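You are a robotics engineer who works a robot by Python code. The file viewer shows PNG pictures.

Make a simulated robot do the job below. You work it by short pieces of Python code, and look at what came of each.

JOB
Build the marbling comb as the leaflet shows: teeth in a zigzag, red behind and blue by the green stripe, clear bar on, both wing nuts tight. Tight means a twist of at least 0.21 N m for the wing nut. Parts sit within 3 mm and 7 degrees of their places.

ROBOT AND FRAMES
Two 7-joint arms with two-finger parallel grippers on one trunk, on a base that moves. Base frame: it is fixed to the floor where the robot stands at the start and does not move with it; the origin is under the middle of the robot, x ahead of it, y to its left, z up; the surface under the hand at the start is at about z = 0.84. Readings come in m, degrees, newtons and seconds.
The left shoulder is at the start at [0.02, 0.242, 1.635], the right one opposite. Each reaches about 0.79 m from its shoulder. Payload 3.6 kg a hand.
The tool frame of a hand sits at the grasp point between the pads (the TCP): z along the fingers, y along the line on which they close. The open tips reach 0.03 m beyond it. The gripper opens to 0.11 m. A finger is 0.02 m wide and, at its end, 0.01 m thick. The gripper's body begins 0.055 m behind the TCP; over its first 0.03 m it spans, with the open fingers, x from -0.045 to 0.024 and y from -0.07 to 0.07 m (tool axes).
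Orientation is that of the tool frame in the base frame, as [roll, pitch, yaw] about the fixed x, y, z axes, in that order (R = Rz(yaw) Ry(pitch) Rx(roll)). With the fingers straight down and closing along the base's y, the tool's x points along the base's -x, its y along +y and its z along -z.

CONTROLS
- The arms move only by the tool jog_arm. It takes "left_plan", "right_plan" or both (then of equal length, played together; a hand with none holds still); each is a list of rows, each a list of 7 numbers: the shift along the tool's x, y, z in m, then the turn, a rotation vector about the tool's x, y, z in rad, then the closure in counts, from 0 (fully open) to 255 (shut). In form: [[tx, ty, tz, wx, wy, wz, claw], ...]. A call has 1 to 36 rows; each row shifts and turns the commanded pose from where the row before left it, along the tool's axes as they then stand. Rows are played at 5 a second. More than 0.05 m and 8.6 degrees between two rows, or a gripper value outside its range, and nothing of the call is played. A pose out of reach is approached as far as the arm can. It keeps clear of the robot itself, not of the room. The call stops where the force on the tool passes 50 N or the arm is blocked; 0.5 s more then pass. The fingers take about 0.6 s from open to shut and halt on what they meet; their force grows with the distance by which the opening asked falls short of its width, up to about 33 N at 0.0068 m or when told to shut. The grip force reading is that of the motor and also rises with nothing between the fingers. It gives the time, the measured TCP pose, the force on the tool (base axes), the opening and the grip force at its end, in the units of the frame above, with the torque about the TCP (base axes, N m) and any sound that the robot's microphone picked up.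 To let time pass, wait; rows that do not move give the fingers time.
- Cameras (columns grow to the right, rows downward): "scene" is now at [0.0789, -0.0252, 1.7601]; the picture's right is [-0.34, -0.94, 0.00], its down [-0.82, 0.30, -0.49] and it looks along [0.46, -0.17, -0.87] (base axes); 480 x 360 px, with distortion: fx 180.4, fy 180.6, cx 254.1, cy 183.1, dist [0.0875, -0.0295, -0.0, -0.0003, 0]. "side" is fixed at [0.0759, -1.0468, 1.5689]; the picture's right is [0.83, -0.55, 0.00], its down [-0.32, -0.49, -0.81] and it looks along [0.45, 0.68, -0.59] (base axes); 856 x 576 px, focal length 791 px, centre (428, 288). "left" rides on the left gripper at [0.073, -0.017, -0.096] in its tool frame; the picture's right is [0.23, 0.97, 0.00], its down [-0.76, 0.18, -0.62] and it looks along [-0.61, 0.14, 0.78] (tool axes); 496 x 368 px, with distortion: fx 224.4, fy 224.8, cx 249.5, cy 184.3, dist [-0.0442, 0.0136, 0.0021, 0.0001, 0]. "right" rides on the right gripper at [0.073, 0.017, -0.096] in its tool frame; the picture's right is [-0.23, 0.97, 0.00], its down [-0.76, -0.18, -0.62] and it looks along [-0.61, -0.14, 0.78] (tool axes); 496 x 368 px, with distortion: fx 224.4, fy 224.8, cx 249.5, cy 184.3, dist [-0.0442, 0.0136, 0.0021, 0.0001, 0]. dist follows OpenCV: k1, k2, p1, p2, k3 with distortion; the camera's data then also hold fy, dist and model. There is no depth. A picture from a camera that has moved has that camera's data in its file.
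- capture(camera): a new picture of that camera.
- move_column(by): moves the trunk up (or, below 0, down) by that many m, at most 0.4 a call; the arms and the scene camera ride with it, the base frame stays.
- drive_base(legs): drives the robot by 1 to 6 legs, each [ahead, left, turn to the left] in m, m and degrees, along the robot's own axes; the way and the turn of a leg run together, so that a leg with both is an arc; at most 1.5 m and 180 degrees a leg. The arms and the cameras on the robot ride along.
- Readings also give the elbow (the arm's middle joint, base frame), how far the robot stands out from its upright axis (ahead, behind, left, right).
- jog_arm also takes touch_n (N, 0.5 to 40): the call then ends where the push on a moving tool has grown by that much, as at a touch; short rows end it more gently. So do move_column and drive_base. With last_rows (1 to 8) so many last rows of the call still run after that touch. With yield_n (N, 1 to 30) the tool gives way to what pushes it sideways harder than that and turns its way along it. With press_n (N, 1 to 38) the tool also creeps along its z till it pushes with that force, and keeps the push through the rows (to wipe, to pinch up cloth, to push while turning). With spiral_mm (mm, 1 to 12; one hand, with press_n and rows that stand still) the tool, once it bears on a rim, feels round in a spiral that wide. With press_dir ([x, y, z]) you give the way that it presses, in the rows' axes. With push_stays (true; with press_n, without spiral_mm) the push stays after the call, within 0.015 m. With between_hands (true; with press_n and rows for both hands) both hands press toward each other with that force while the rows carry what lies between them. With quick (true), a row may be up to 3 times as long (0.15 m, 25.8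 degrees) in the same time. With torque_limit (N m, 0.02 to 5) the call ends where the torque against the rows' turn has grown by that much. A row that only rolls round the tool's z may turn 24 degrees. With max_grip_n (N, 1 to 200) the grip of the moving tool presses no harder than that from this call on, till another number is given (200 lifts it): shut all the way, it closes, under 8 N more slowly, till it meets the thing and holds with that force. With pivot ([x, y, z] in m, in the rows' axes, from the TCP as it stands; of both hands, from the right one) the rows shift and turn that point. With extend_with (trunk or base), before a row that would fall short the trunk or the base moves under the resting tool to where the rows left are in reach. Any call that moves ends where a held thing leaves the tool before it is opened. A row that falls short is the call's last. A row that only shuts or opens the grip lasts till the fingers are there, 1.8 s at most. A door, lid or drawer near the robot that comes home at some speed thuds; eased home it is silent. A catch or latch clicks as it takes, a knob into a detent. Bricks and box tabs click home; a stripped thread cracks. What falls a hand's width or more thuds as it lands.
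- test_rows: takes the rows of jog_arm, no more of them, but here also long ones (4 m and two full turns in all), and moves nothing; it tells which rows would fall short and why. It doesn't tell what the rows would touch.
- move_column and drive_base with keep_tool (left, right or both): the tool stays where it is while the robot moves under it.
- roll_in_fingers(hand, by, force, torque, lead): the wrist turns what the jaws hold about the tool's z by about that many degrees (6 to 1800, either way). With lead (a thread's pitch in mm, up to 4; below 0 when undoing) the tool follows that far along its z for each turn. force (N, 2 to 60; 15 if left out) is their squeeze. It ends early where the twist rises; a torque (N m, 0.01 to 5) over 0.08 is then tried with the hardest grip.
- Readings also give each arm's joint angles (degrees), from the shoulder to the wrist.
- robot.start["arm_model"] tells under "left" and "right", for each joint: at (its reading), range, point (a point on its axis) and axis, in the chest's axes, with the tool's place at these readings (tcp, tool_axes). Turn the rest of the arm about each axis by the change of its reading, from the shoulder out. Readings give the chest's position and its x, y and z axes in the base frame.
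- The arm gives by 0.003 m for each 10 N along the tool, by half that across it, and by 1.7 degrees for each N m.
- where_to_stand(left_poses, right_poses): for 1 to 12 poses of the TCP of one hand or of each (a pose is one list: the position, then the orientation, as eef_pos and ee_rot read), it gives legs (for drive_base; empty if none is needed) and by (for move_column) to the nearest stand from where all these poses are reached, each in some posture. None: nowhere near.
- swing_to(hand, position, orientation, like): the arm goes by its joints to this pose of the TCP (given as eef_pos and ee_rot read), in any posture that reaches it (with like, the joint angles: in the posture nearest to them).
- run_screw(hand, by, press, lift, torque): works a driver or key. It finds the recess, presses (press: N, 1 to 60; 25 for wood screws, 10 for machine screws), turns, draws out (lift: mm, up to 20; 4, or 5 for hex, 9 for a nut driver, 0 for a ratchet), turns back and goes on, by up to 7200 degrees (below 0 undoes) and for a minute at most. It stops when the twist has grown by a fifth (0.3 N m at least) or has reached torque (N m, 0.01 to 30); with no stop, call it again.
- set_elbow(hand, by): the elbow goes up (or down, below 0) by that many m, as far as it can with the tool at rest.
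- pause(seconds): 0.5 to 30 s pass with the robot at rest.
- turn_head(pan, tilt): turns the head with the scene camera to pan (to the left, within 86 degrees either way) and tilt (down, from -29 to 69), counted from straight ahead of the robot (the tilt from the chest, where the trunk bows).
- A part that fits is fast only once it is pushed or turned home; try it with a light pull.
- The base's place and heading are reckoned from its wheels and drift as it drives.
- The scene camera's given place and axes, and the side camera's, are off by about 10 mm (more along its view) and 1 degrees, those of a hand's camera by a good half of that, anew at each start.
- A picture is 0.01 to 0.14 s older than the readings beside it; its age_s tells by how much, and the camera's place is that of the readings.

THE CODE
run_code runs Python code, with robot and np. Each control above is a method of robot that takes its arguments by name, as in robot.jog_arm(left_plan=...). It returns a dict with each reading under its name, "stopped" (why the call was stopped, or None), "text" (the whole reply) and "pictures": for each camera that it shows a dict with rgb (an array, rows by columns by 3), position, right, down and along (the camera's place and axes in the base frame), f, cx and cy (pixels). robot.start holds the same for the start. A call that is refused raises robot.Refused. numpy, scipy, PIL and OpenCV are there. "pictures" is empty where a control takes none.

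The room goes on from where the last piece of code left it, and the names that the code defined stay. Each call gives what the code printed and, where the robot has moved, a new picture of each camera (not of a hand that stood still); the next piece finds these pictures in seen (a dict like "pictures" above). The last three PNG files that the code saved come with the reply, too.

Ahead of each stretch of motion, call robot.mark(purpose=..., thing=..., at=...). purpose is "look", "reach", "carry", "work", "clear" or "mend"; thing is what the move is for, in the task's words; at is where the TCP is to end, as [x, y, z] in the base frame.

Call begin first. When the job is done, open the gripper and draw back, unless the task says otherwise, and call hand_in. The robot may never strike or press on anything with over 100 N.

Request:
begin()

```text
The code runs in /workdir/runs/start0.
clock: 0.0
left_eef_pos: [0.406, 0.0647, 1.2195]
left_ee_rot: [-180.0, 0.0, 180.0]
left_ft_force: [-0.1, -0.6, -0.4]
left_moment: [0.06, -0.02, 0.02]
left_opening: 0.1101
left_grasp_force: 0.1
left_joint angles: [19.9, -8.2, -23.9, 85.1, 51.6, -135.4, 76.1]
left_elbow: [0.1493, 0.1838, 1.3563]
right_eef_pos: [0.3448, -0.3215, 1.1994]
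right_ee_rot: [-180.0, -0.2, -180.0]
right_ft_force: [0.1, -0.6, 0.1]
right_moment: [-0.01, 0.01, 0.03]
right_opening: 0.1101
right_grasp_force: 0.1
right_joint angles: [2.5, 26.0, -7.7, 104.5, 72.5, -128.0, 59.1]
right_elbow: [0.058, -0.3744, 1.3537]
trunk travel left (down, up): [-0.748, 0.015]
robot x, y, heading: [-0.001, 0.0014, 0.1]
stands out: [0.459, 0.27, 0.302, 0.443]
chest position: [0.0005, -0.0004, 1.635]
chest axes: [[1.0, 0.0, 0.0001], [0.0, 1.0, 0.0001], [-0.0001, -0.0001, 1.0]]
head pan, tilt: [-20.0, 60.9]
at 0 s; pictures: scene, right, left, side
```

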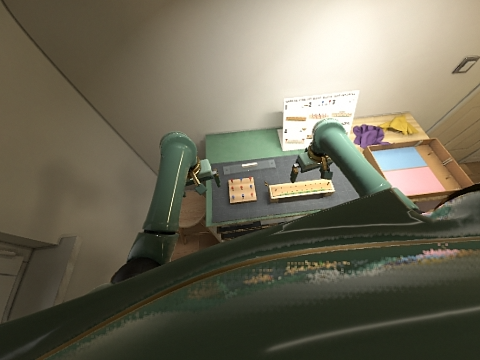

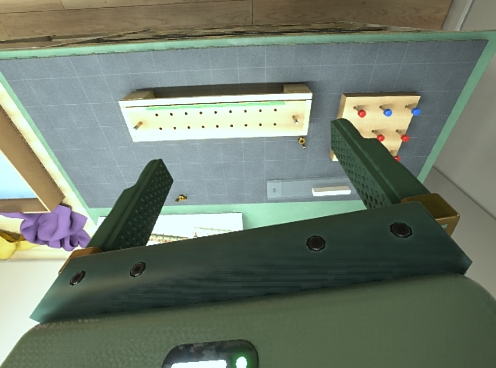

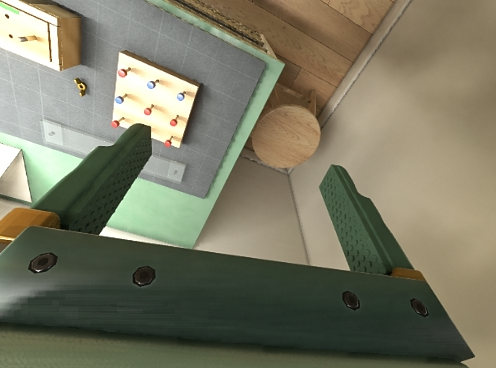

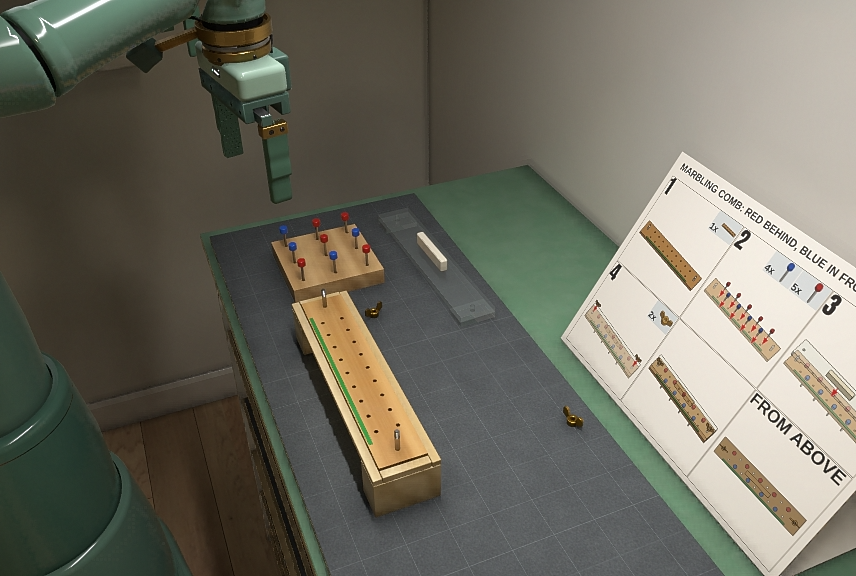

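```python
import numpy as np, cv2, json
from PIL import Image
print(robot.start.keys())
P=robot.start['pictures']
for k,v in P.items():
    print(k,{a:(b if a!='rgb' else b.shape) for a,b in v.items()})
print(robot.start['arm_model'])
def crop(img,box,s,name):
    im=Image.fromarray(img).crop(box); im=im.resize((int(im.width*s),int(im.height*s)),Image.LANCZOS); im.save(name); return name
crop(P['side']['rgb'],(550,140,856,576),3,'a.png')
crop(P['scene']['rgb'],(190,80,400,240),5,'b.png')
crop(P['side']['rgb'],(250,190,600,530),3.5,'c.png')
```

```text
dict_keys(['stopped', 'text', 'clock', 'left_eef_pos', 'left_ee_rot', 'left_ft_force', 'left_moment', 'left_opening', 'left_grasp_force', 'left_joint angles', 'left_elbow', 'right_eef_pos', 'right_ee_rot', 'right_ft_force', 'right_moment', 'right_opening', 'right_grasp_force', 'right_joint angles', 'right_elbow', 'trunk travel left (down, up)', 'robot x, y, heading', 'stands out', 'chest position', 'chest axes', 'head pan, tilt', 'pictures', 'arm_model'])
scene {'position': array([ 0.0789, -0.0252,  1.7601]), 'right': array([-0.3425, -0.9395,  0.    ]), 'down': array([-0.8211,  0.2993, -0.486 ]), 'along': array([ 0.4566, -0.1664, -0.874 ]), 'f': 180.4, 'cx': 254.1, 'cy': 183.1, 'fy': 180.6, 'dist': array([ 0.0875, -0.0295, -0.    , -0.0003,  0.    ]), 'model': 'radial', 'age_s': 0.048, 'rgb': (360, 480, 3)}
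right {'position': array([ 0.2718, -0.3044,  1.2928]), 'right': array([ 0.227 ,  0.9739, -0.0013]), 'down': array([ 0.7627, -0.1768,  0.6221]), 'along': array([ 0.6057, -0.1422, -0.7829]), 'f': 224.4, 'cx': 249.5, 'cy': 184.3, 'fy': 224.8, 'dist': array([-0.0442,  0.0136,  0.0021,  0.0001,  0.    ]), 'model': 'radial', 'age_s': 0.04, 'rgb': (368, 496, 3)}
left {'position': array([0.3352, 0.0468, 1.3147]), 'right': array([-2.259e-01,  9.741e-01, -3.000e-04]), 'down': array([0.7614, 0.1768, 0.6237]), 'along': array([ 0.6076,  0.1407, -0.7817]), 'f': 224.4, 'cx': 249.5, 'cy': 184.3, 'fy': 224.8, 'dist': array([-0.0442,  0.0136,  0.0021,  0.0001,  0.    ]), 'model': 'radial', 'age_s': 0.045, 'rgb': (368, 496, 3)}
side {'position': array([ 0.0759, -1.0468,  1.5689]), 'right': array([ 0.8333, -0.5528,  0.    ]), 'down': array([-0.3238, -0.4881, -0.8105]), 'along': array([ 0.448 ,  0.6754, -0.5858]), 'f': 791.3, 'cx': 428.0, 'cy': 288.0, 'age_s': 0.111, 'rgb': (576, 856, 3)}
{'left': {'at': [19.85, -8.2, -23.93, 85.06, 51.57, -135.41, 76.12], 'range': [[-66.0, 170.0], [-23.0, 147.0], [-147.0, 147.0], [2.0, 144.0], [-164.0, 164.0], [-164.0, 164.0], [-172.0, 172.0]], 'point': [[0.0195, 0.1739, 0.0002], [0.0195, 0.2419, 0.0002], [0.051, 0.2286, -0.0869], [0.149, 0.1857, -0.2796], [0.2364, 0.1445, -0.2814], [0.406, 0.0638, -0.2258], [0.406, 0.0638, -0.2808]], 'axis': [[0.0, -1.0, 0.0001], [0.9405, 0.0, 0.3398], [-0.3364, 0.1428, 0.9308], [-0.4258, -0.9047, -0.015], [-0.8658, 0.4122, -0.2836], [-0.8405, -0.2077, 0.5005], [0.0003, 0.0002, 1.0]], 'slides': [False, False, False, False, False, False, False], 'tcp': [0.4059, 0.0638, -0.4158], 'tool_axes': [[-1.0, -0.0001, 0.0003], [-0.0001, 1.0, -0.0002], [-0.0003, -0.0002, -1.0]]}, 'right': {'at': [2.53, 26.04, -7.7, 104.48, 72.48, -127.95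, 59.09], 'range': [[-66.0, 170.0], [-23.0, 147.0], [-147.0, 147.0], [2.0, 144.0], [-164.0, 164.0], [-164.0, 164.0], [-172.0, 172.0]], 'point': [[0.0195, -0.1735, 0.0003], [0.0195, -0.2415, 0.0003], [0.0233, -0.2826, -0.0837], [0.0609, -0.375, -0.2802], [0.157, -0.3656, -0.2863], [0.3432, -0.3213, -0.2451], [0.3432, -0.3213, -0.3001]], 'axis': [[0.0, -1.0, 0.0001], [-0.999, 0.0, -0.0445], [0.04, -0.439, -0.8976], [0.1145, -0.8904, 0.4406], [0.9511, 0.2263, 0.2102], [0.7425, -0.445, -0.5007], [-0.0008, -0.0001, -1.0]], 'slides': [False, False, False, False, False, False, False], 'tcp': [0.3431, -0.3213, -0.4351], 'tool_axes': [[-1.0, 0.0003, 0.0008], [0.0003, 1.0, -0.0001], [-0.0008, -0.0001, -1.0]]}}
at 0 s; pictures: a.png, b.png, c.png
```

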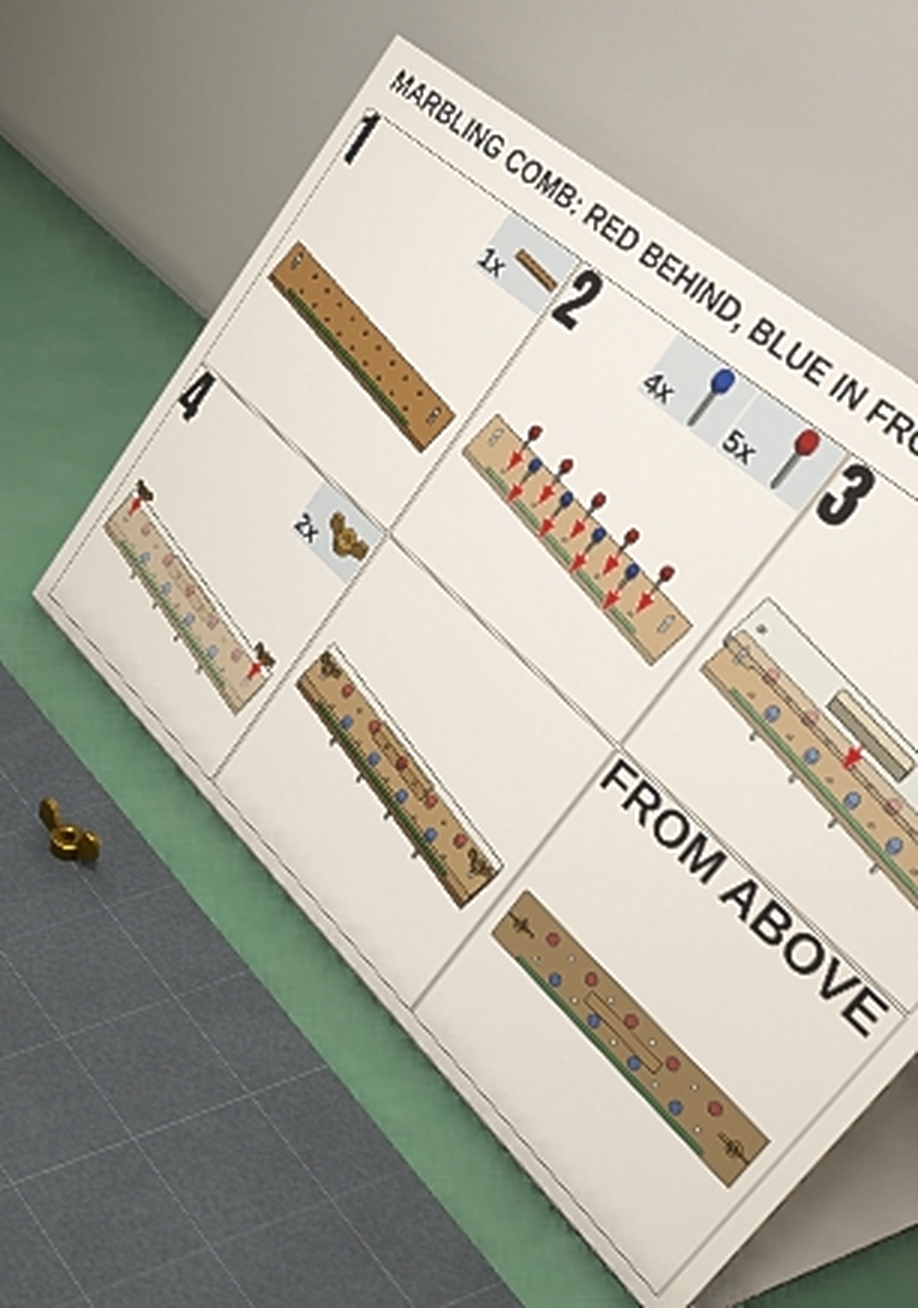

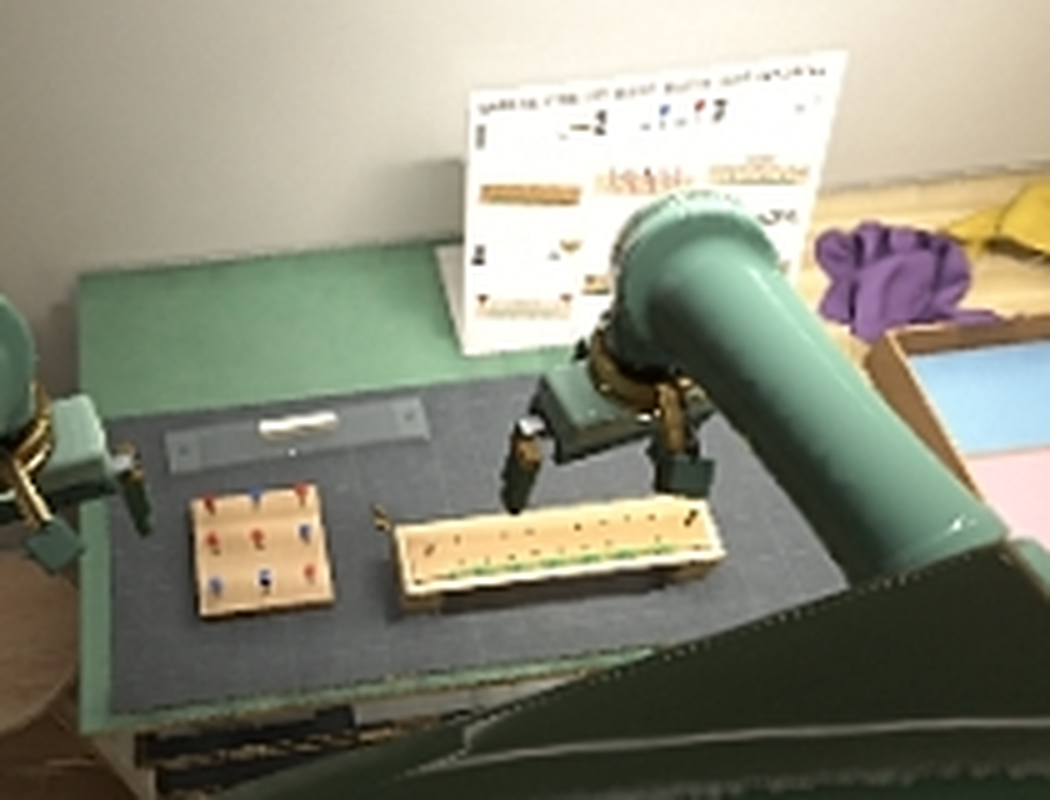

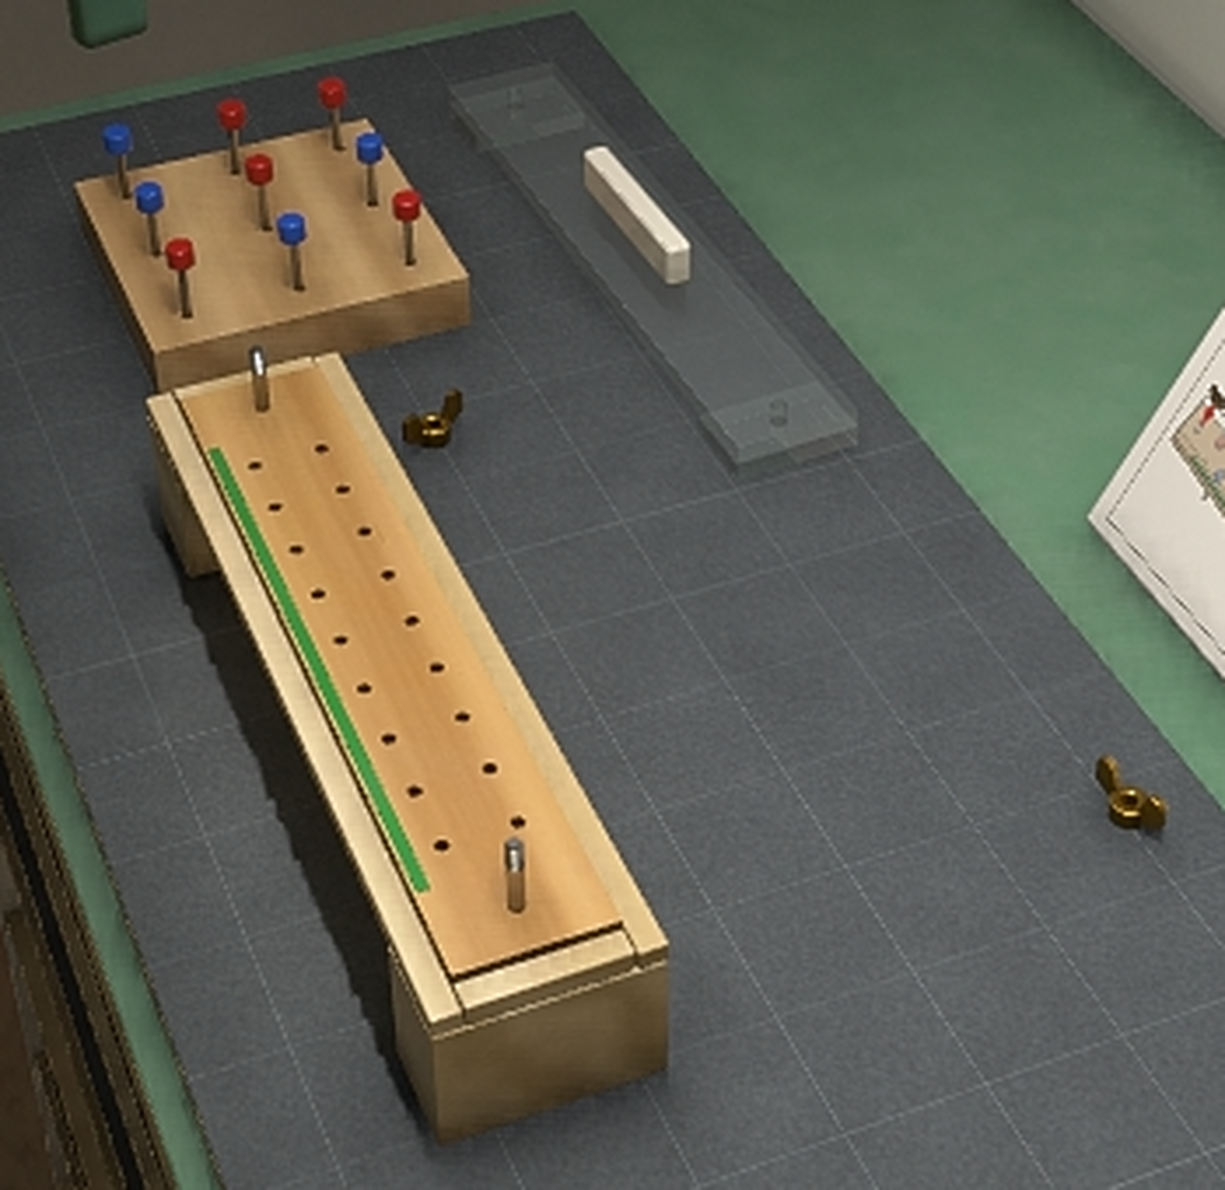

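```python
side=P['side']['rgb']
# rectify leaflet lower right
src=np.float32([[550+400/3,140+37/3],[550+33/3,140+595/3],[550+660/3,140+1300/3],[550+905/3,140+1015/3]])
crop(side,(700,420,820,550),9,'a.png')
crop(P['right']['rgb'],(100,60,440,230),4,'b.png')
crop(P['left']['rgb'],(0,0,260,220),5,'c.png')
```

```text
at 0 s; pictures: a.png, b.png, c.png
```

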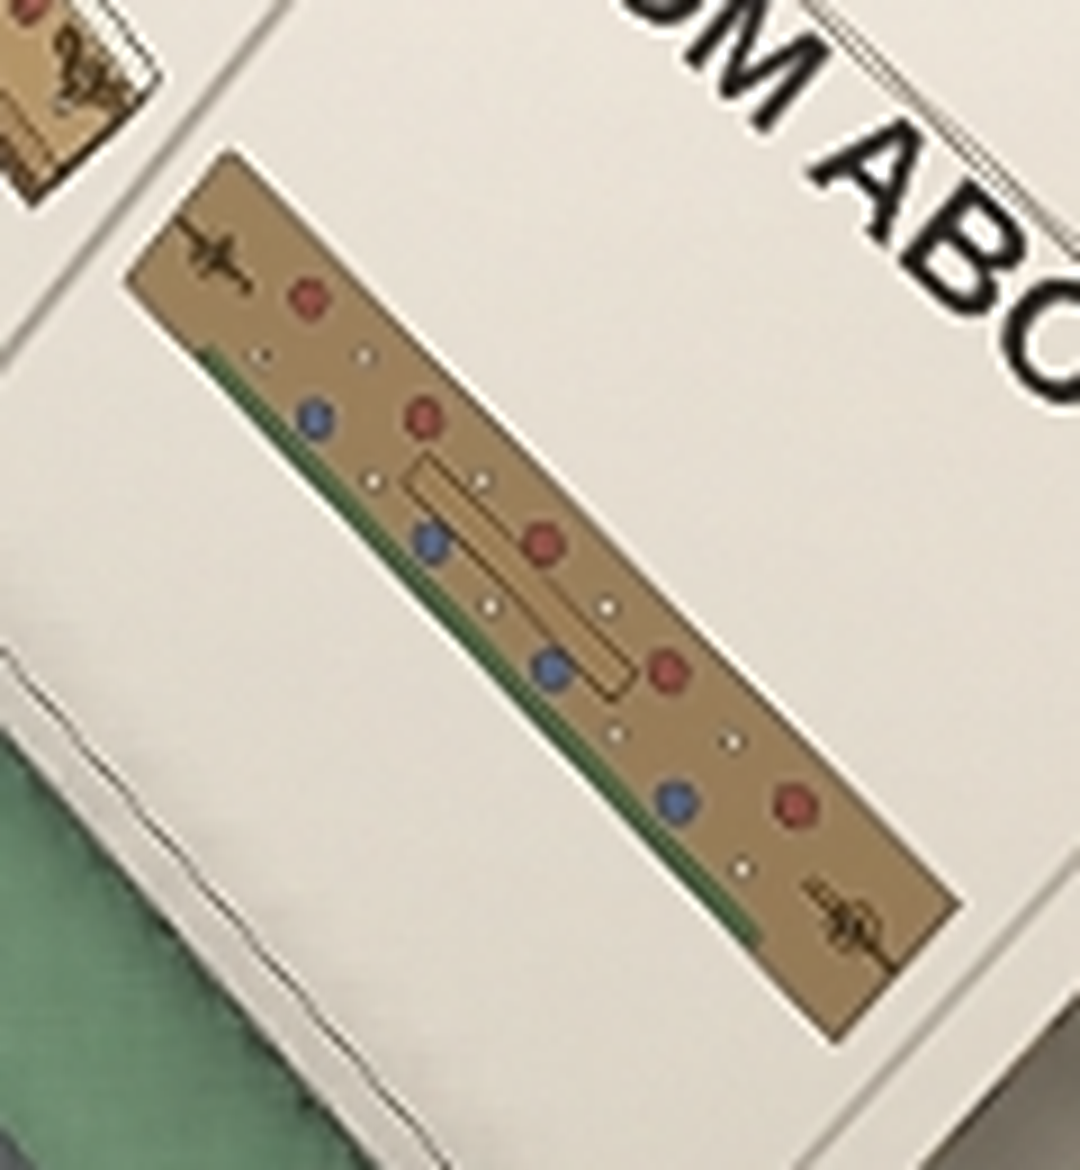

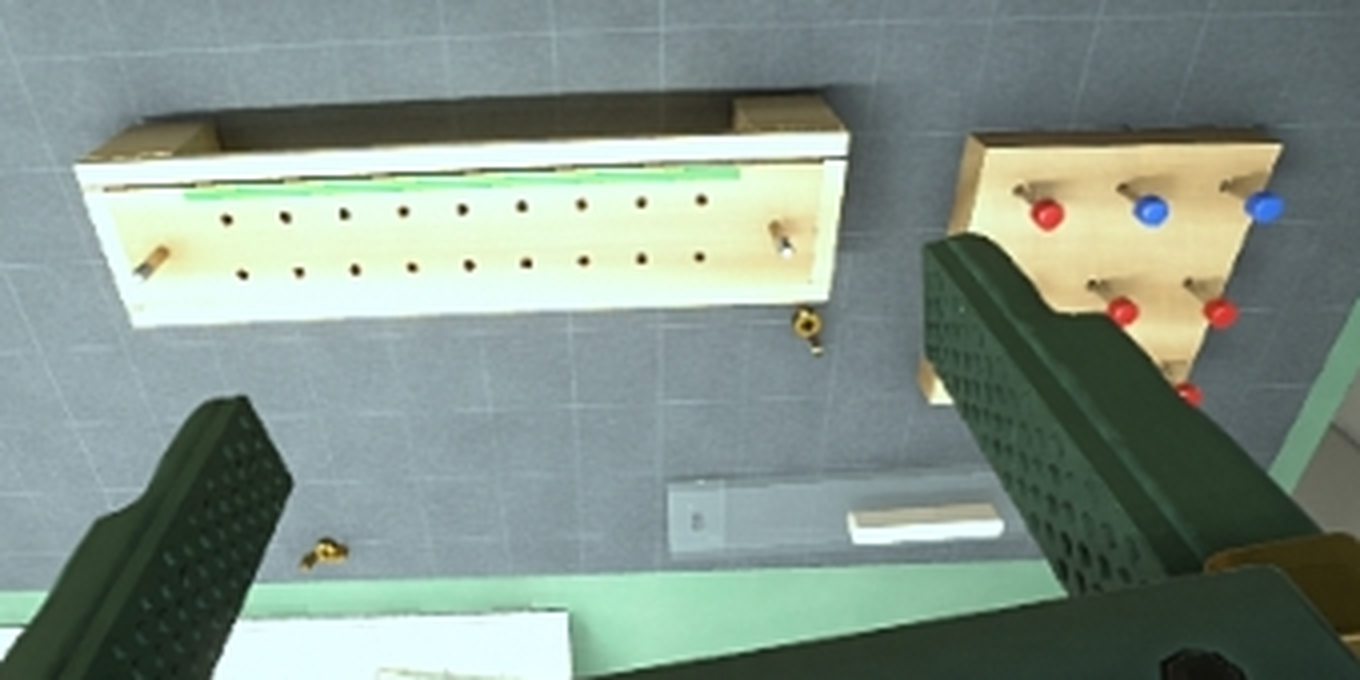

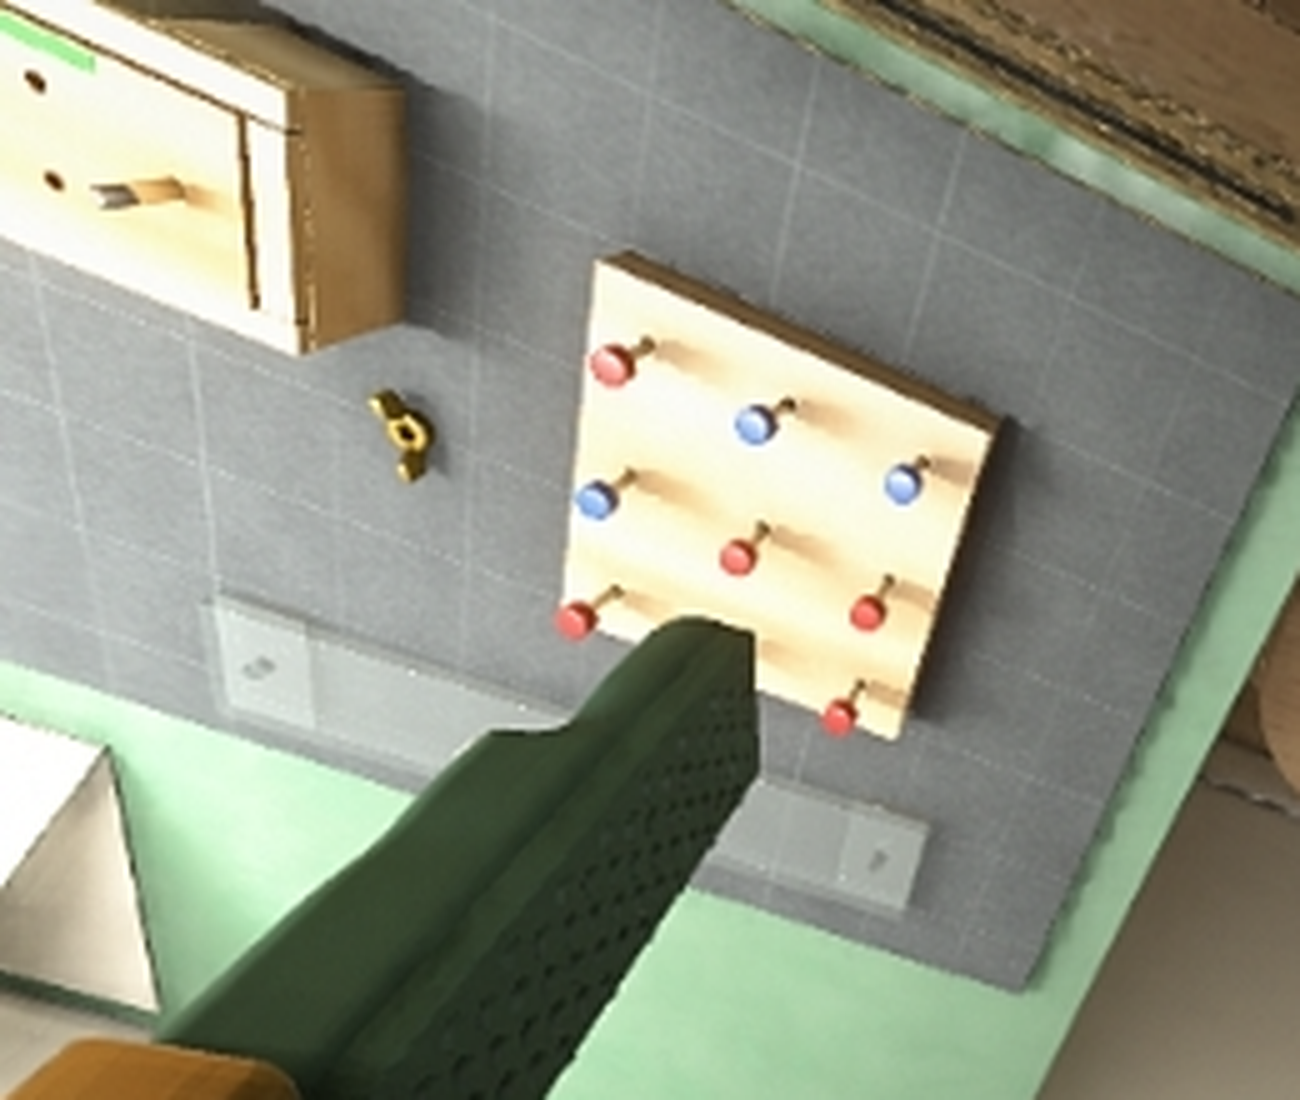

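```python
from scipy.spatial.transform import Rotation as Rot
from scipy.optimize import least_squares
np.set_printoptions(precision=4,suppress=True,linewidth=160)
def camR(c):
    R=np.array([c['right'],c['down'],c['along']],float).T
    U,_,Vt=np.linalg.svd(R); return U@Vt
def camK(c): return np.array([[c['f'],0,c['cx']],[0,c.get('fy',c['f']),c['cy']],[0,0,1.]])
def camD(c): return np.array(c.get('dist',np.zeros(5)),float)
def proj(c,X,R=None,p=None):
    R=camR(c) if R is None else R; p=c['position'] if p is None else p
    X=np.atleast_2d(X); Y=(X-p)@R
    x=Y[:,0]/Y[:,2]; y=Y[:,1]/Y[:,2]; k1,k2,p1,p2,k3=camD(c); r2=x*x+y*y
    d=1+k1*r2+k2*r2**2+k3*r2**3
    xd=x*d+2*p1*x*y+p2*(r2+2*x*x); yd=y*d+p1*(r2+2*y*y)+2*p2*x*y
    return np.c_[c['f']*xd+c['cx'],c.get('fy',c['f'])*yd+c['cy']]
def ray(c,uv,R=None):
    R=camR(c) if R is None else R
    n=cv2.undistortPointsIter(np.array(uv,float).reshape(-1,1,2),camK(c),camD(c),None,None,(3,100,1e-9)).reshape(-1,2)
    d=np.c_[n,np.ones(len(n))]@R.T
    return d/np.linalg.norm(d,axis=1,keepdims=True)
def onz(c,uv,z,R=None,p=None):
    p=c['position'] if p is None else p
    d=ray(c,uv,R); t=(z-p[2])/d[:,2]; return p+d*t[:,None]
def tri(obs):
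    A=np.zeros((3,3));b=np.zeros(3)
    for c,uv in obs:
        d=ray(c,uv)[0];M=np.eye(3)-np.outer(d,d);A+=M;b+=M@c['position']
    return np.linalg.solve(A,b)
def dark(img,uv,r=3):
    g=img.astype(float).mean(2); u,v=uv
    for _ in range(3):
        x0,y0=int(round(u)),int(round(v)); w=g[y0-r:y0+r+1,x0-r:x0+r+1]
        bg=np.percentile(w,75); m=np.clip(bg-w-0.12*(bg-w.min()),0,None)
        yy,xx=np.mgrid[y0-r:y0+r+1,x0-r:x0+r+1]; u=(m*xx).sum()/m.sum(); v=(m*yy).sum()/m.sum()
    return np.array([u,v])
def cc(box,s,pts): return (np.array(pts,float)+0.5)/s+np.array(box[:2])-0.5
# holes: front row F1..F9 (1 = left end), back row B1..B9
sF=cc((250,190),3.5,[(255,465),(275,507),(296,549),(318,594),(341,640),(364,688),(389,738),(415,791),(441,845)])
sB=cc((250,190),3.5,[(321,448),(343,489),(365,531),(388,575),(412,621),(436,667),(462,716),(489,768),(518,822)])
rF=cc((100,60),4,[(701,200),(641,202),(581,205),(521,206),(462,209),(403,211),(345,214),(286,217),(227,219)])
rB=cc((100,60),4,[(699,257),(641,259),(584,261),(526,263),(469,265),(412,267),(355,270),(299,272),(242,274)])
sF=np.array([dark(side,p,4) for p in sF]);sB=np.array([dark(side,p,4) for p in sB])
rF=np.array([dark(P['right']['rgb'],p) for p in rF]);rB=np.array([dark(P['right']['rgb'],p) for p in rB])
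for a,b in zip(np.r_[sF,sB],np.r_[rF,rB]):
    X=tri([(P['side'],a),(P['right'],b)]); print(a,b,X,proj(P['side'],X)-a,proj(P['right'],X)-b)
```

```text
[322.4325 322.5609] [274.9439 109.5284] [ 0.4102 -0.2939  0.9265] [[ 0.3162 -0.1974]] [[-0.0199 -0.3029]]
[328.1278 334.454 ] [259.9065 110.2298] [ 0.4059 -0.3184  0.9253] [[ 0.5323 -0.3319]] [[-0.0413 -0.4982]]
[334.2259 346.5731] [244.9307 110.6992] [ 0.4015 -0.343   0.9242] [[ 0.497  -0.3085]] [[-0.0451 -0.454 ]]
[340.4129 359.3195] [230.0197 111.1576] [ 0.3969 -0.3677  0.9231] [[ 0.5244 -0.3243]] [[-0.0544 -0.4674]]
[346.8495 372.4742] [215.148  111.9342] [ 0.3924 -0.3926  0.9223] [[ 0.6899 -0.4266]] [[-0.0808 -0.5999]]
[353.5413 386.2834] [200.4152 112.4524] [ 0.3878 -0.4175  0.9213] [[ 0.7279 -0.449 ]] [[-0.0941 -0.6168]]
[360.5609 400.6752] [185.6305 113.0831] [ 0.3831 -0.4427  0.9205] [[ 0.7918 -0.488 ]] [[-0.1119 -0.6535]]
[368.0037 415.6695] [170.8973 113.8729] [ 0.3785 -0.4682  0.9198] [[ 0.888  -0.5478]] [[-0.1359 -0.7136]]
[375.7235 431.1023] [156.2405 114.4933] [ 0.3737 -0.4935  0.9194] [[ 0.837 -0.516]] [[-0.1371 -0.6546]]
[341.3964 317.7138] [274.4209 123.8325] [ 0.4352 -0.2989  0.9267] [[ 0.038 -0.027]] [[-0.0033 -0.0362]]
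[347.4633 329.4273] [259.9533 124.2696] [ 0.4308 -0.3234  0.9254] [[ 0.1156 -0.0817]] [[-0.0112 -0.1075]]
[353.6733 341.4139] [245.4375 124.7893] [ 0.4262 -0.3482  0.9246] [[ 0.2093 -0.147 ]] [[-0.0224 -0.19  ]]
[360.3728 353.8197] [231.1696 125.3608] [ 0.422  -0.3728  0.9235] [[ 0.24   -0.1676]] [[-0.0278 -0.2124]]
[367.0544 366.9929] [216.8516 125.8739] [ 0.4174 -0.3977  0.9224] [[ 0.3764 -0.2616]] [[-0.0471 -0.3246]]
[374.2153 380.3267] [202.6018 126.4071] [ 0.4128 -0.4226  0.9218] [[ 0.3581 -0.2477]] [[-0.048  -0.3009]]
[381.4986 394.4533] [188.3517 127.0243] [ 0.4081 -0.4478  0.9211] [[ 0.4842 -0.3338]] [[-0.0692 -0.3963]]
[389.3979 409.1346] [174.3207 127.6155] [ 0.4036 -0.473   0.9202] [[ 0.4809 -0.3305]] [[-0.0727 -0.3829]]
[397.4024 424.7443] [160.1986 128.2258] [ 0.3988 -0.4986  0.9194] [[ 0.6099 -0.4183]] [[-0.0973 -0.4722]]
at 0 s; pictures: none, as the robot has not moved
```

```python
def gridcrop(img,box,s,name,step=10,pts=None):
    im=cv2.resize(np.ascontiguousarray(img[box[1]:box[3],box[0]:box[2]]),None,fx=s,fy=s,interpolation=cv2.INTER_CUBIC)
    for x in range((box[0]//step+1)*step,box[2],step):
        X=int((x-box[0]+0.5)*s); cv2.line(im,(X,0),(X,8),(255,255,0),1); cv2.putText(im,str(x),(X-12,20),0,0.4,(255,255,0),1)
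    for y in range((box[1]//step+1)*step,box[3],step):
        Y=int((y-box[1]+0.5)*s); cv2.line(im,(0,Y),(8,Y),(255,255,0),1); cv2.putText(im,str(y),(10,Y+4),0,0.4,(255,255,0),1)
    if pts is not None:
        for p in np.atleast_2d(pts):
            if np.all(np.abs(p)<5000):
                q=(int(round((p[0]-box[0]+0.5)*s-0.5)),int(round((p[1]-box[1]+0.5)*s-0.5))); cv2.drawMarker(im,q,(255,0,255),cv2.MARKER_CROSS,9,1)
    Image.fromarray(im).save(name)
gridcrop(side,(260,200,400,330),8,'a.png')
gridcrop(P['left']['rgb'],(100,40,215,160),9,'b.png')
gridcrop(P['right']['rgb'],(320,80,435,175),9,'c.png')
```

```text
at 0 s; pictures: a.png, b.png, c.png
```

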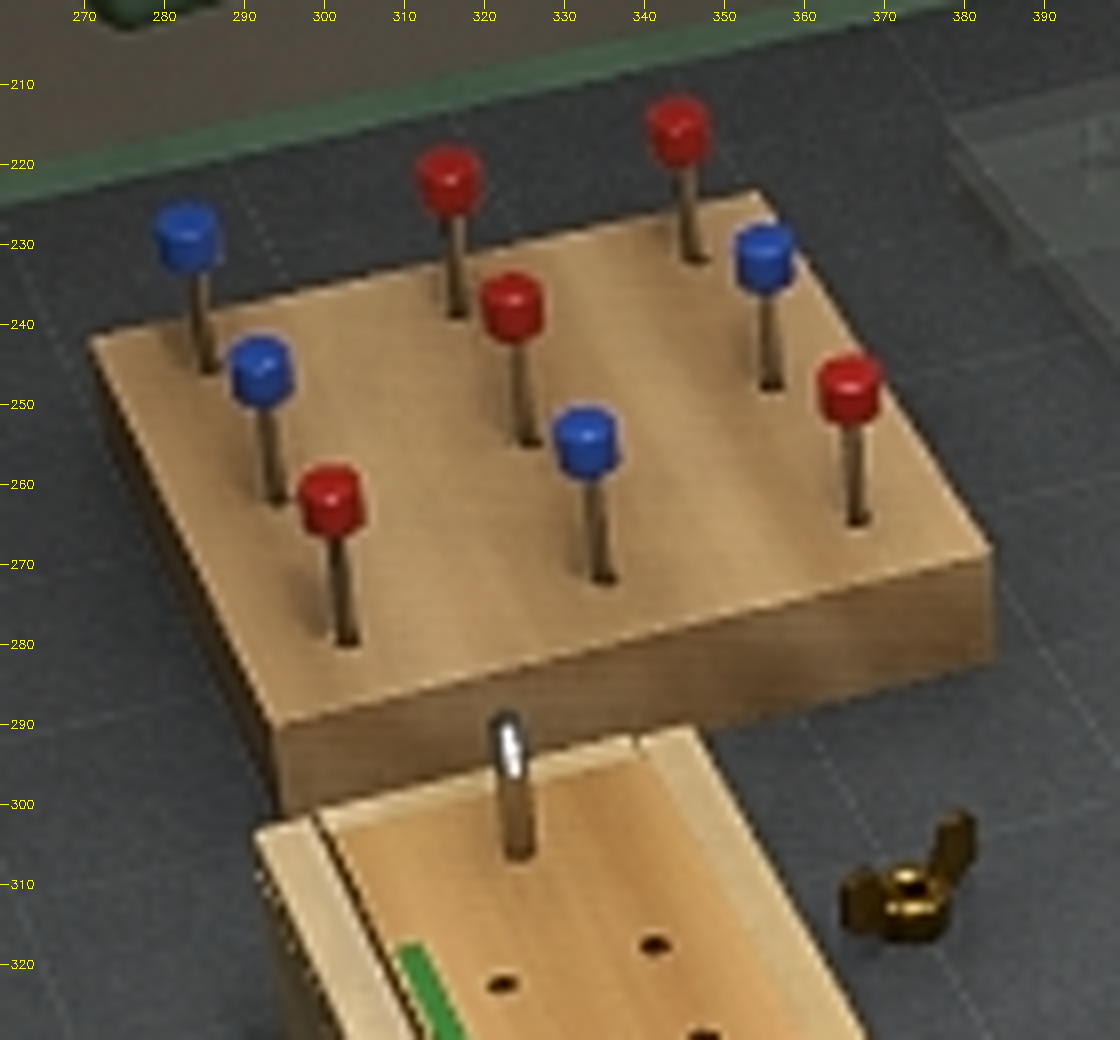

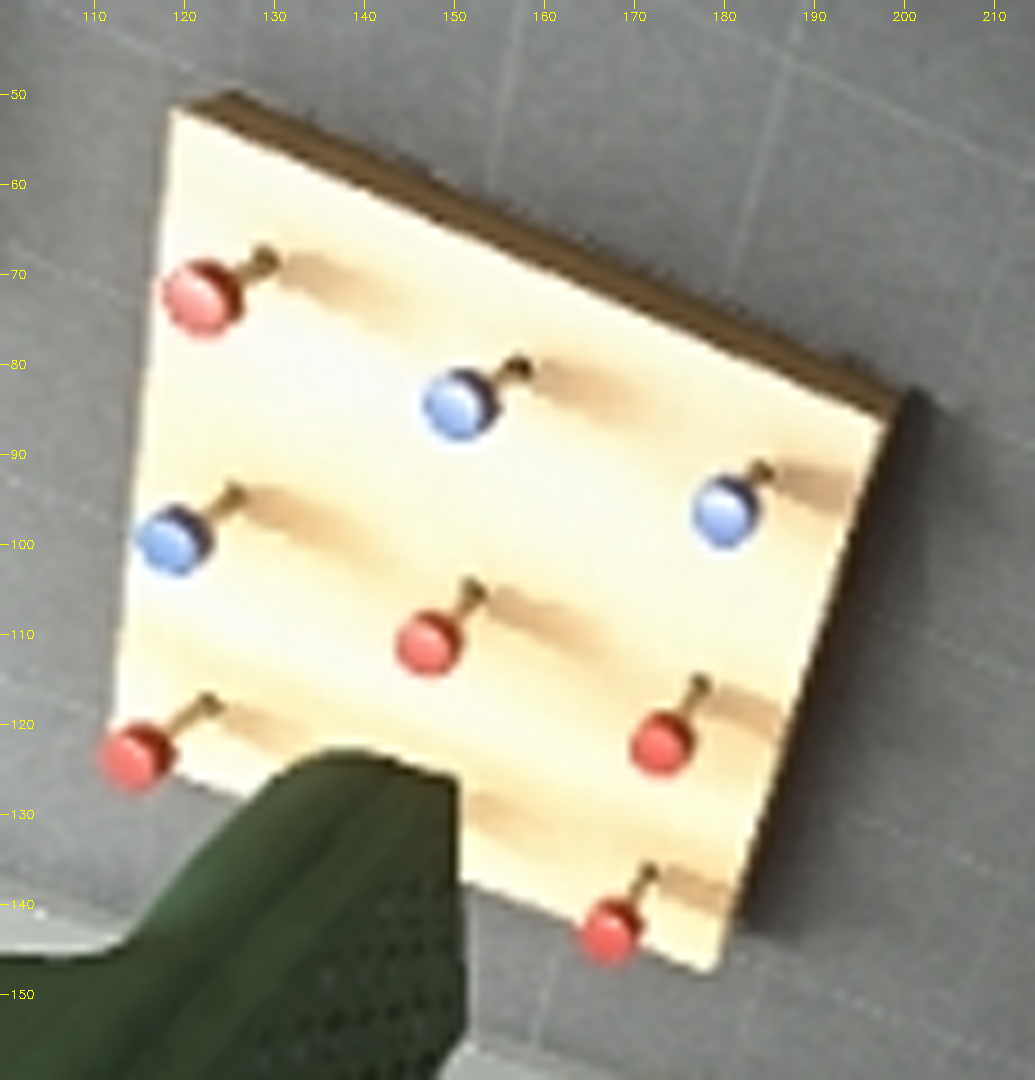

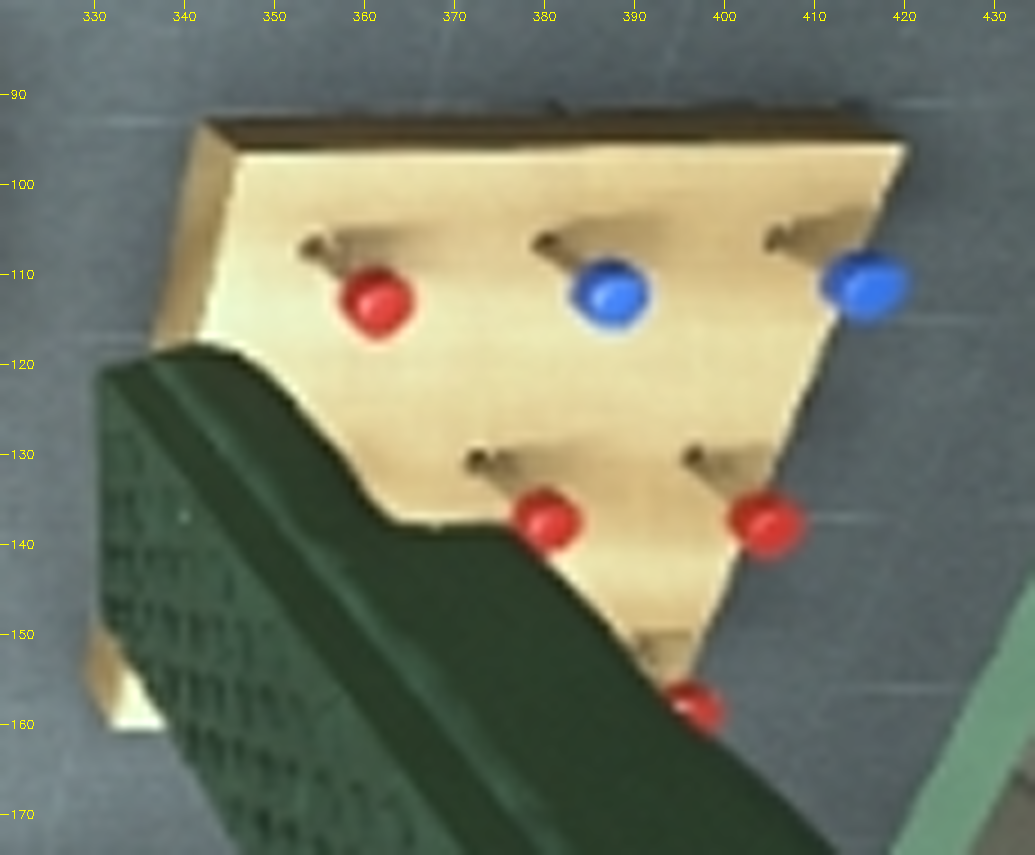

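```python
def tool(r,h):
    return np.array(r[h+'_eef_pos'],float),Rot.from_euler('xyz',r[h+'_ee_rot'],degrees=True).as_matrix()
VIEWS={}  # name -> (camname, cam dict, toolpos, toolR)
for k in ('side','scene'): VIEWS[k+'0']=(k,P[k],None,None)
for k in ('left','right'): VIEWS[k+'0']=(k,P[k],*tool(robot.start,k))
OBS=[] # (view, pointname, uv, sigma)
def addobs(view,box,s,d,sig=0.4):
    for n,p in d.items(): OBS.append((view,n,cc(box,s,[p])[0],sig))
for i in range(9):
    OBS+= [('side0',f'F{i+1}',sF[i],0.2),('side0',f'B{i+1}',sB[i],0.2),('right0',f'F{i+1}',rF[i],0.2),('right0',f'B{i+1}',rB[i],0.2)]
addobs('side0',(260,200),8,dict(P00=(331,500),P01=(260,372),P02=(187,238),P10=(586,443),P11=(511,307),P12=(448,181),P20=(849,389),P21=(764,258),P22=(679,132),
 H00=(346,640),H01=(279,498),H02=(209,369),H10=(604,578),H11=(529,441),H12=(458,314),H20=(858,519),H21=(772,385),H22=(696,259),
 C00=(275,724),C02=(90,340),C20=(992,546),C22=(757,190),C20b=(993,656)))
addobs('left0',(100,40),9,dict(P00=(203,298),P01=(461,404),P02=(726,511),P10=(174,540),P11=(429,643),P12=(661,744),P20=(136,758),P22=(610,932),
 H00=(264,260),H01=(517,368),H02=(761,471),H10=(235,494),H11=(473,591),H12=(701,685),H20=(209,704),H22=(650,872),C00=(172,107),C02=(886,424),C22=(714,973),C00b=(230,90)))
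addobs('right0',(320,80),9,dict(P00=(377,302),P01=(610,293),P02=(866,287),P11=(546,521),P12=(766,524),H00=(313,248),H01=(545,242),H02=(776,238),H11=(477,461),H12=(693,457),C00=(237,153),C02=(907,144),C20=(110,728),C00b=(203,120)))
L=P['left']['rgb']
OBS+=[('left0','F1',dark(L,cc((0,0),5,[(36,80)])[0],4),0.3),('left0','B1',dark(L,cc((0,0),5,[(53,181)])[0],4),0.3)]
gridcrop(side,(370,190,510,335),8,'a.png')
gridcrop(L,(0,0,215,205),5.5,'b.png')
gridcrop(P['scene']['rgb'],(200,145,345,225),9,'c.png')
```

```text
at 0 s; pictures: a.png, b.png, c.png
```

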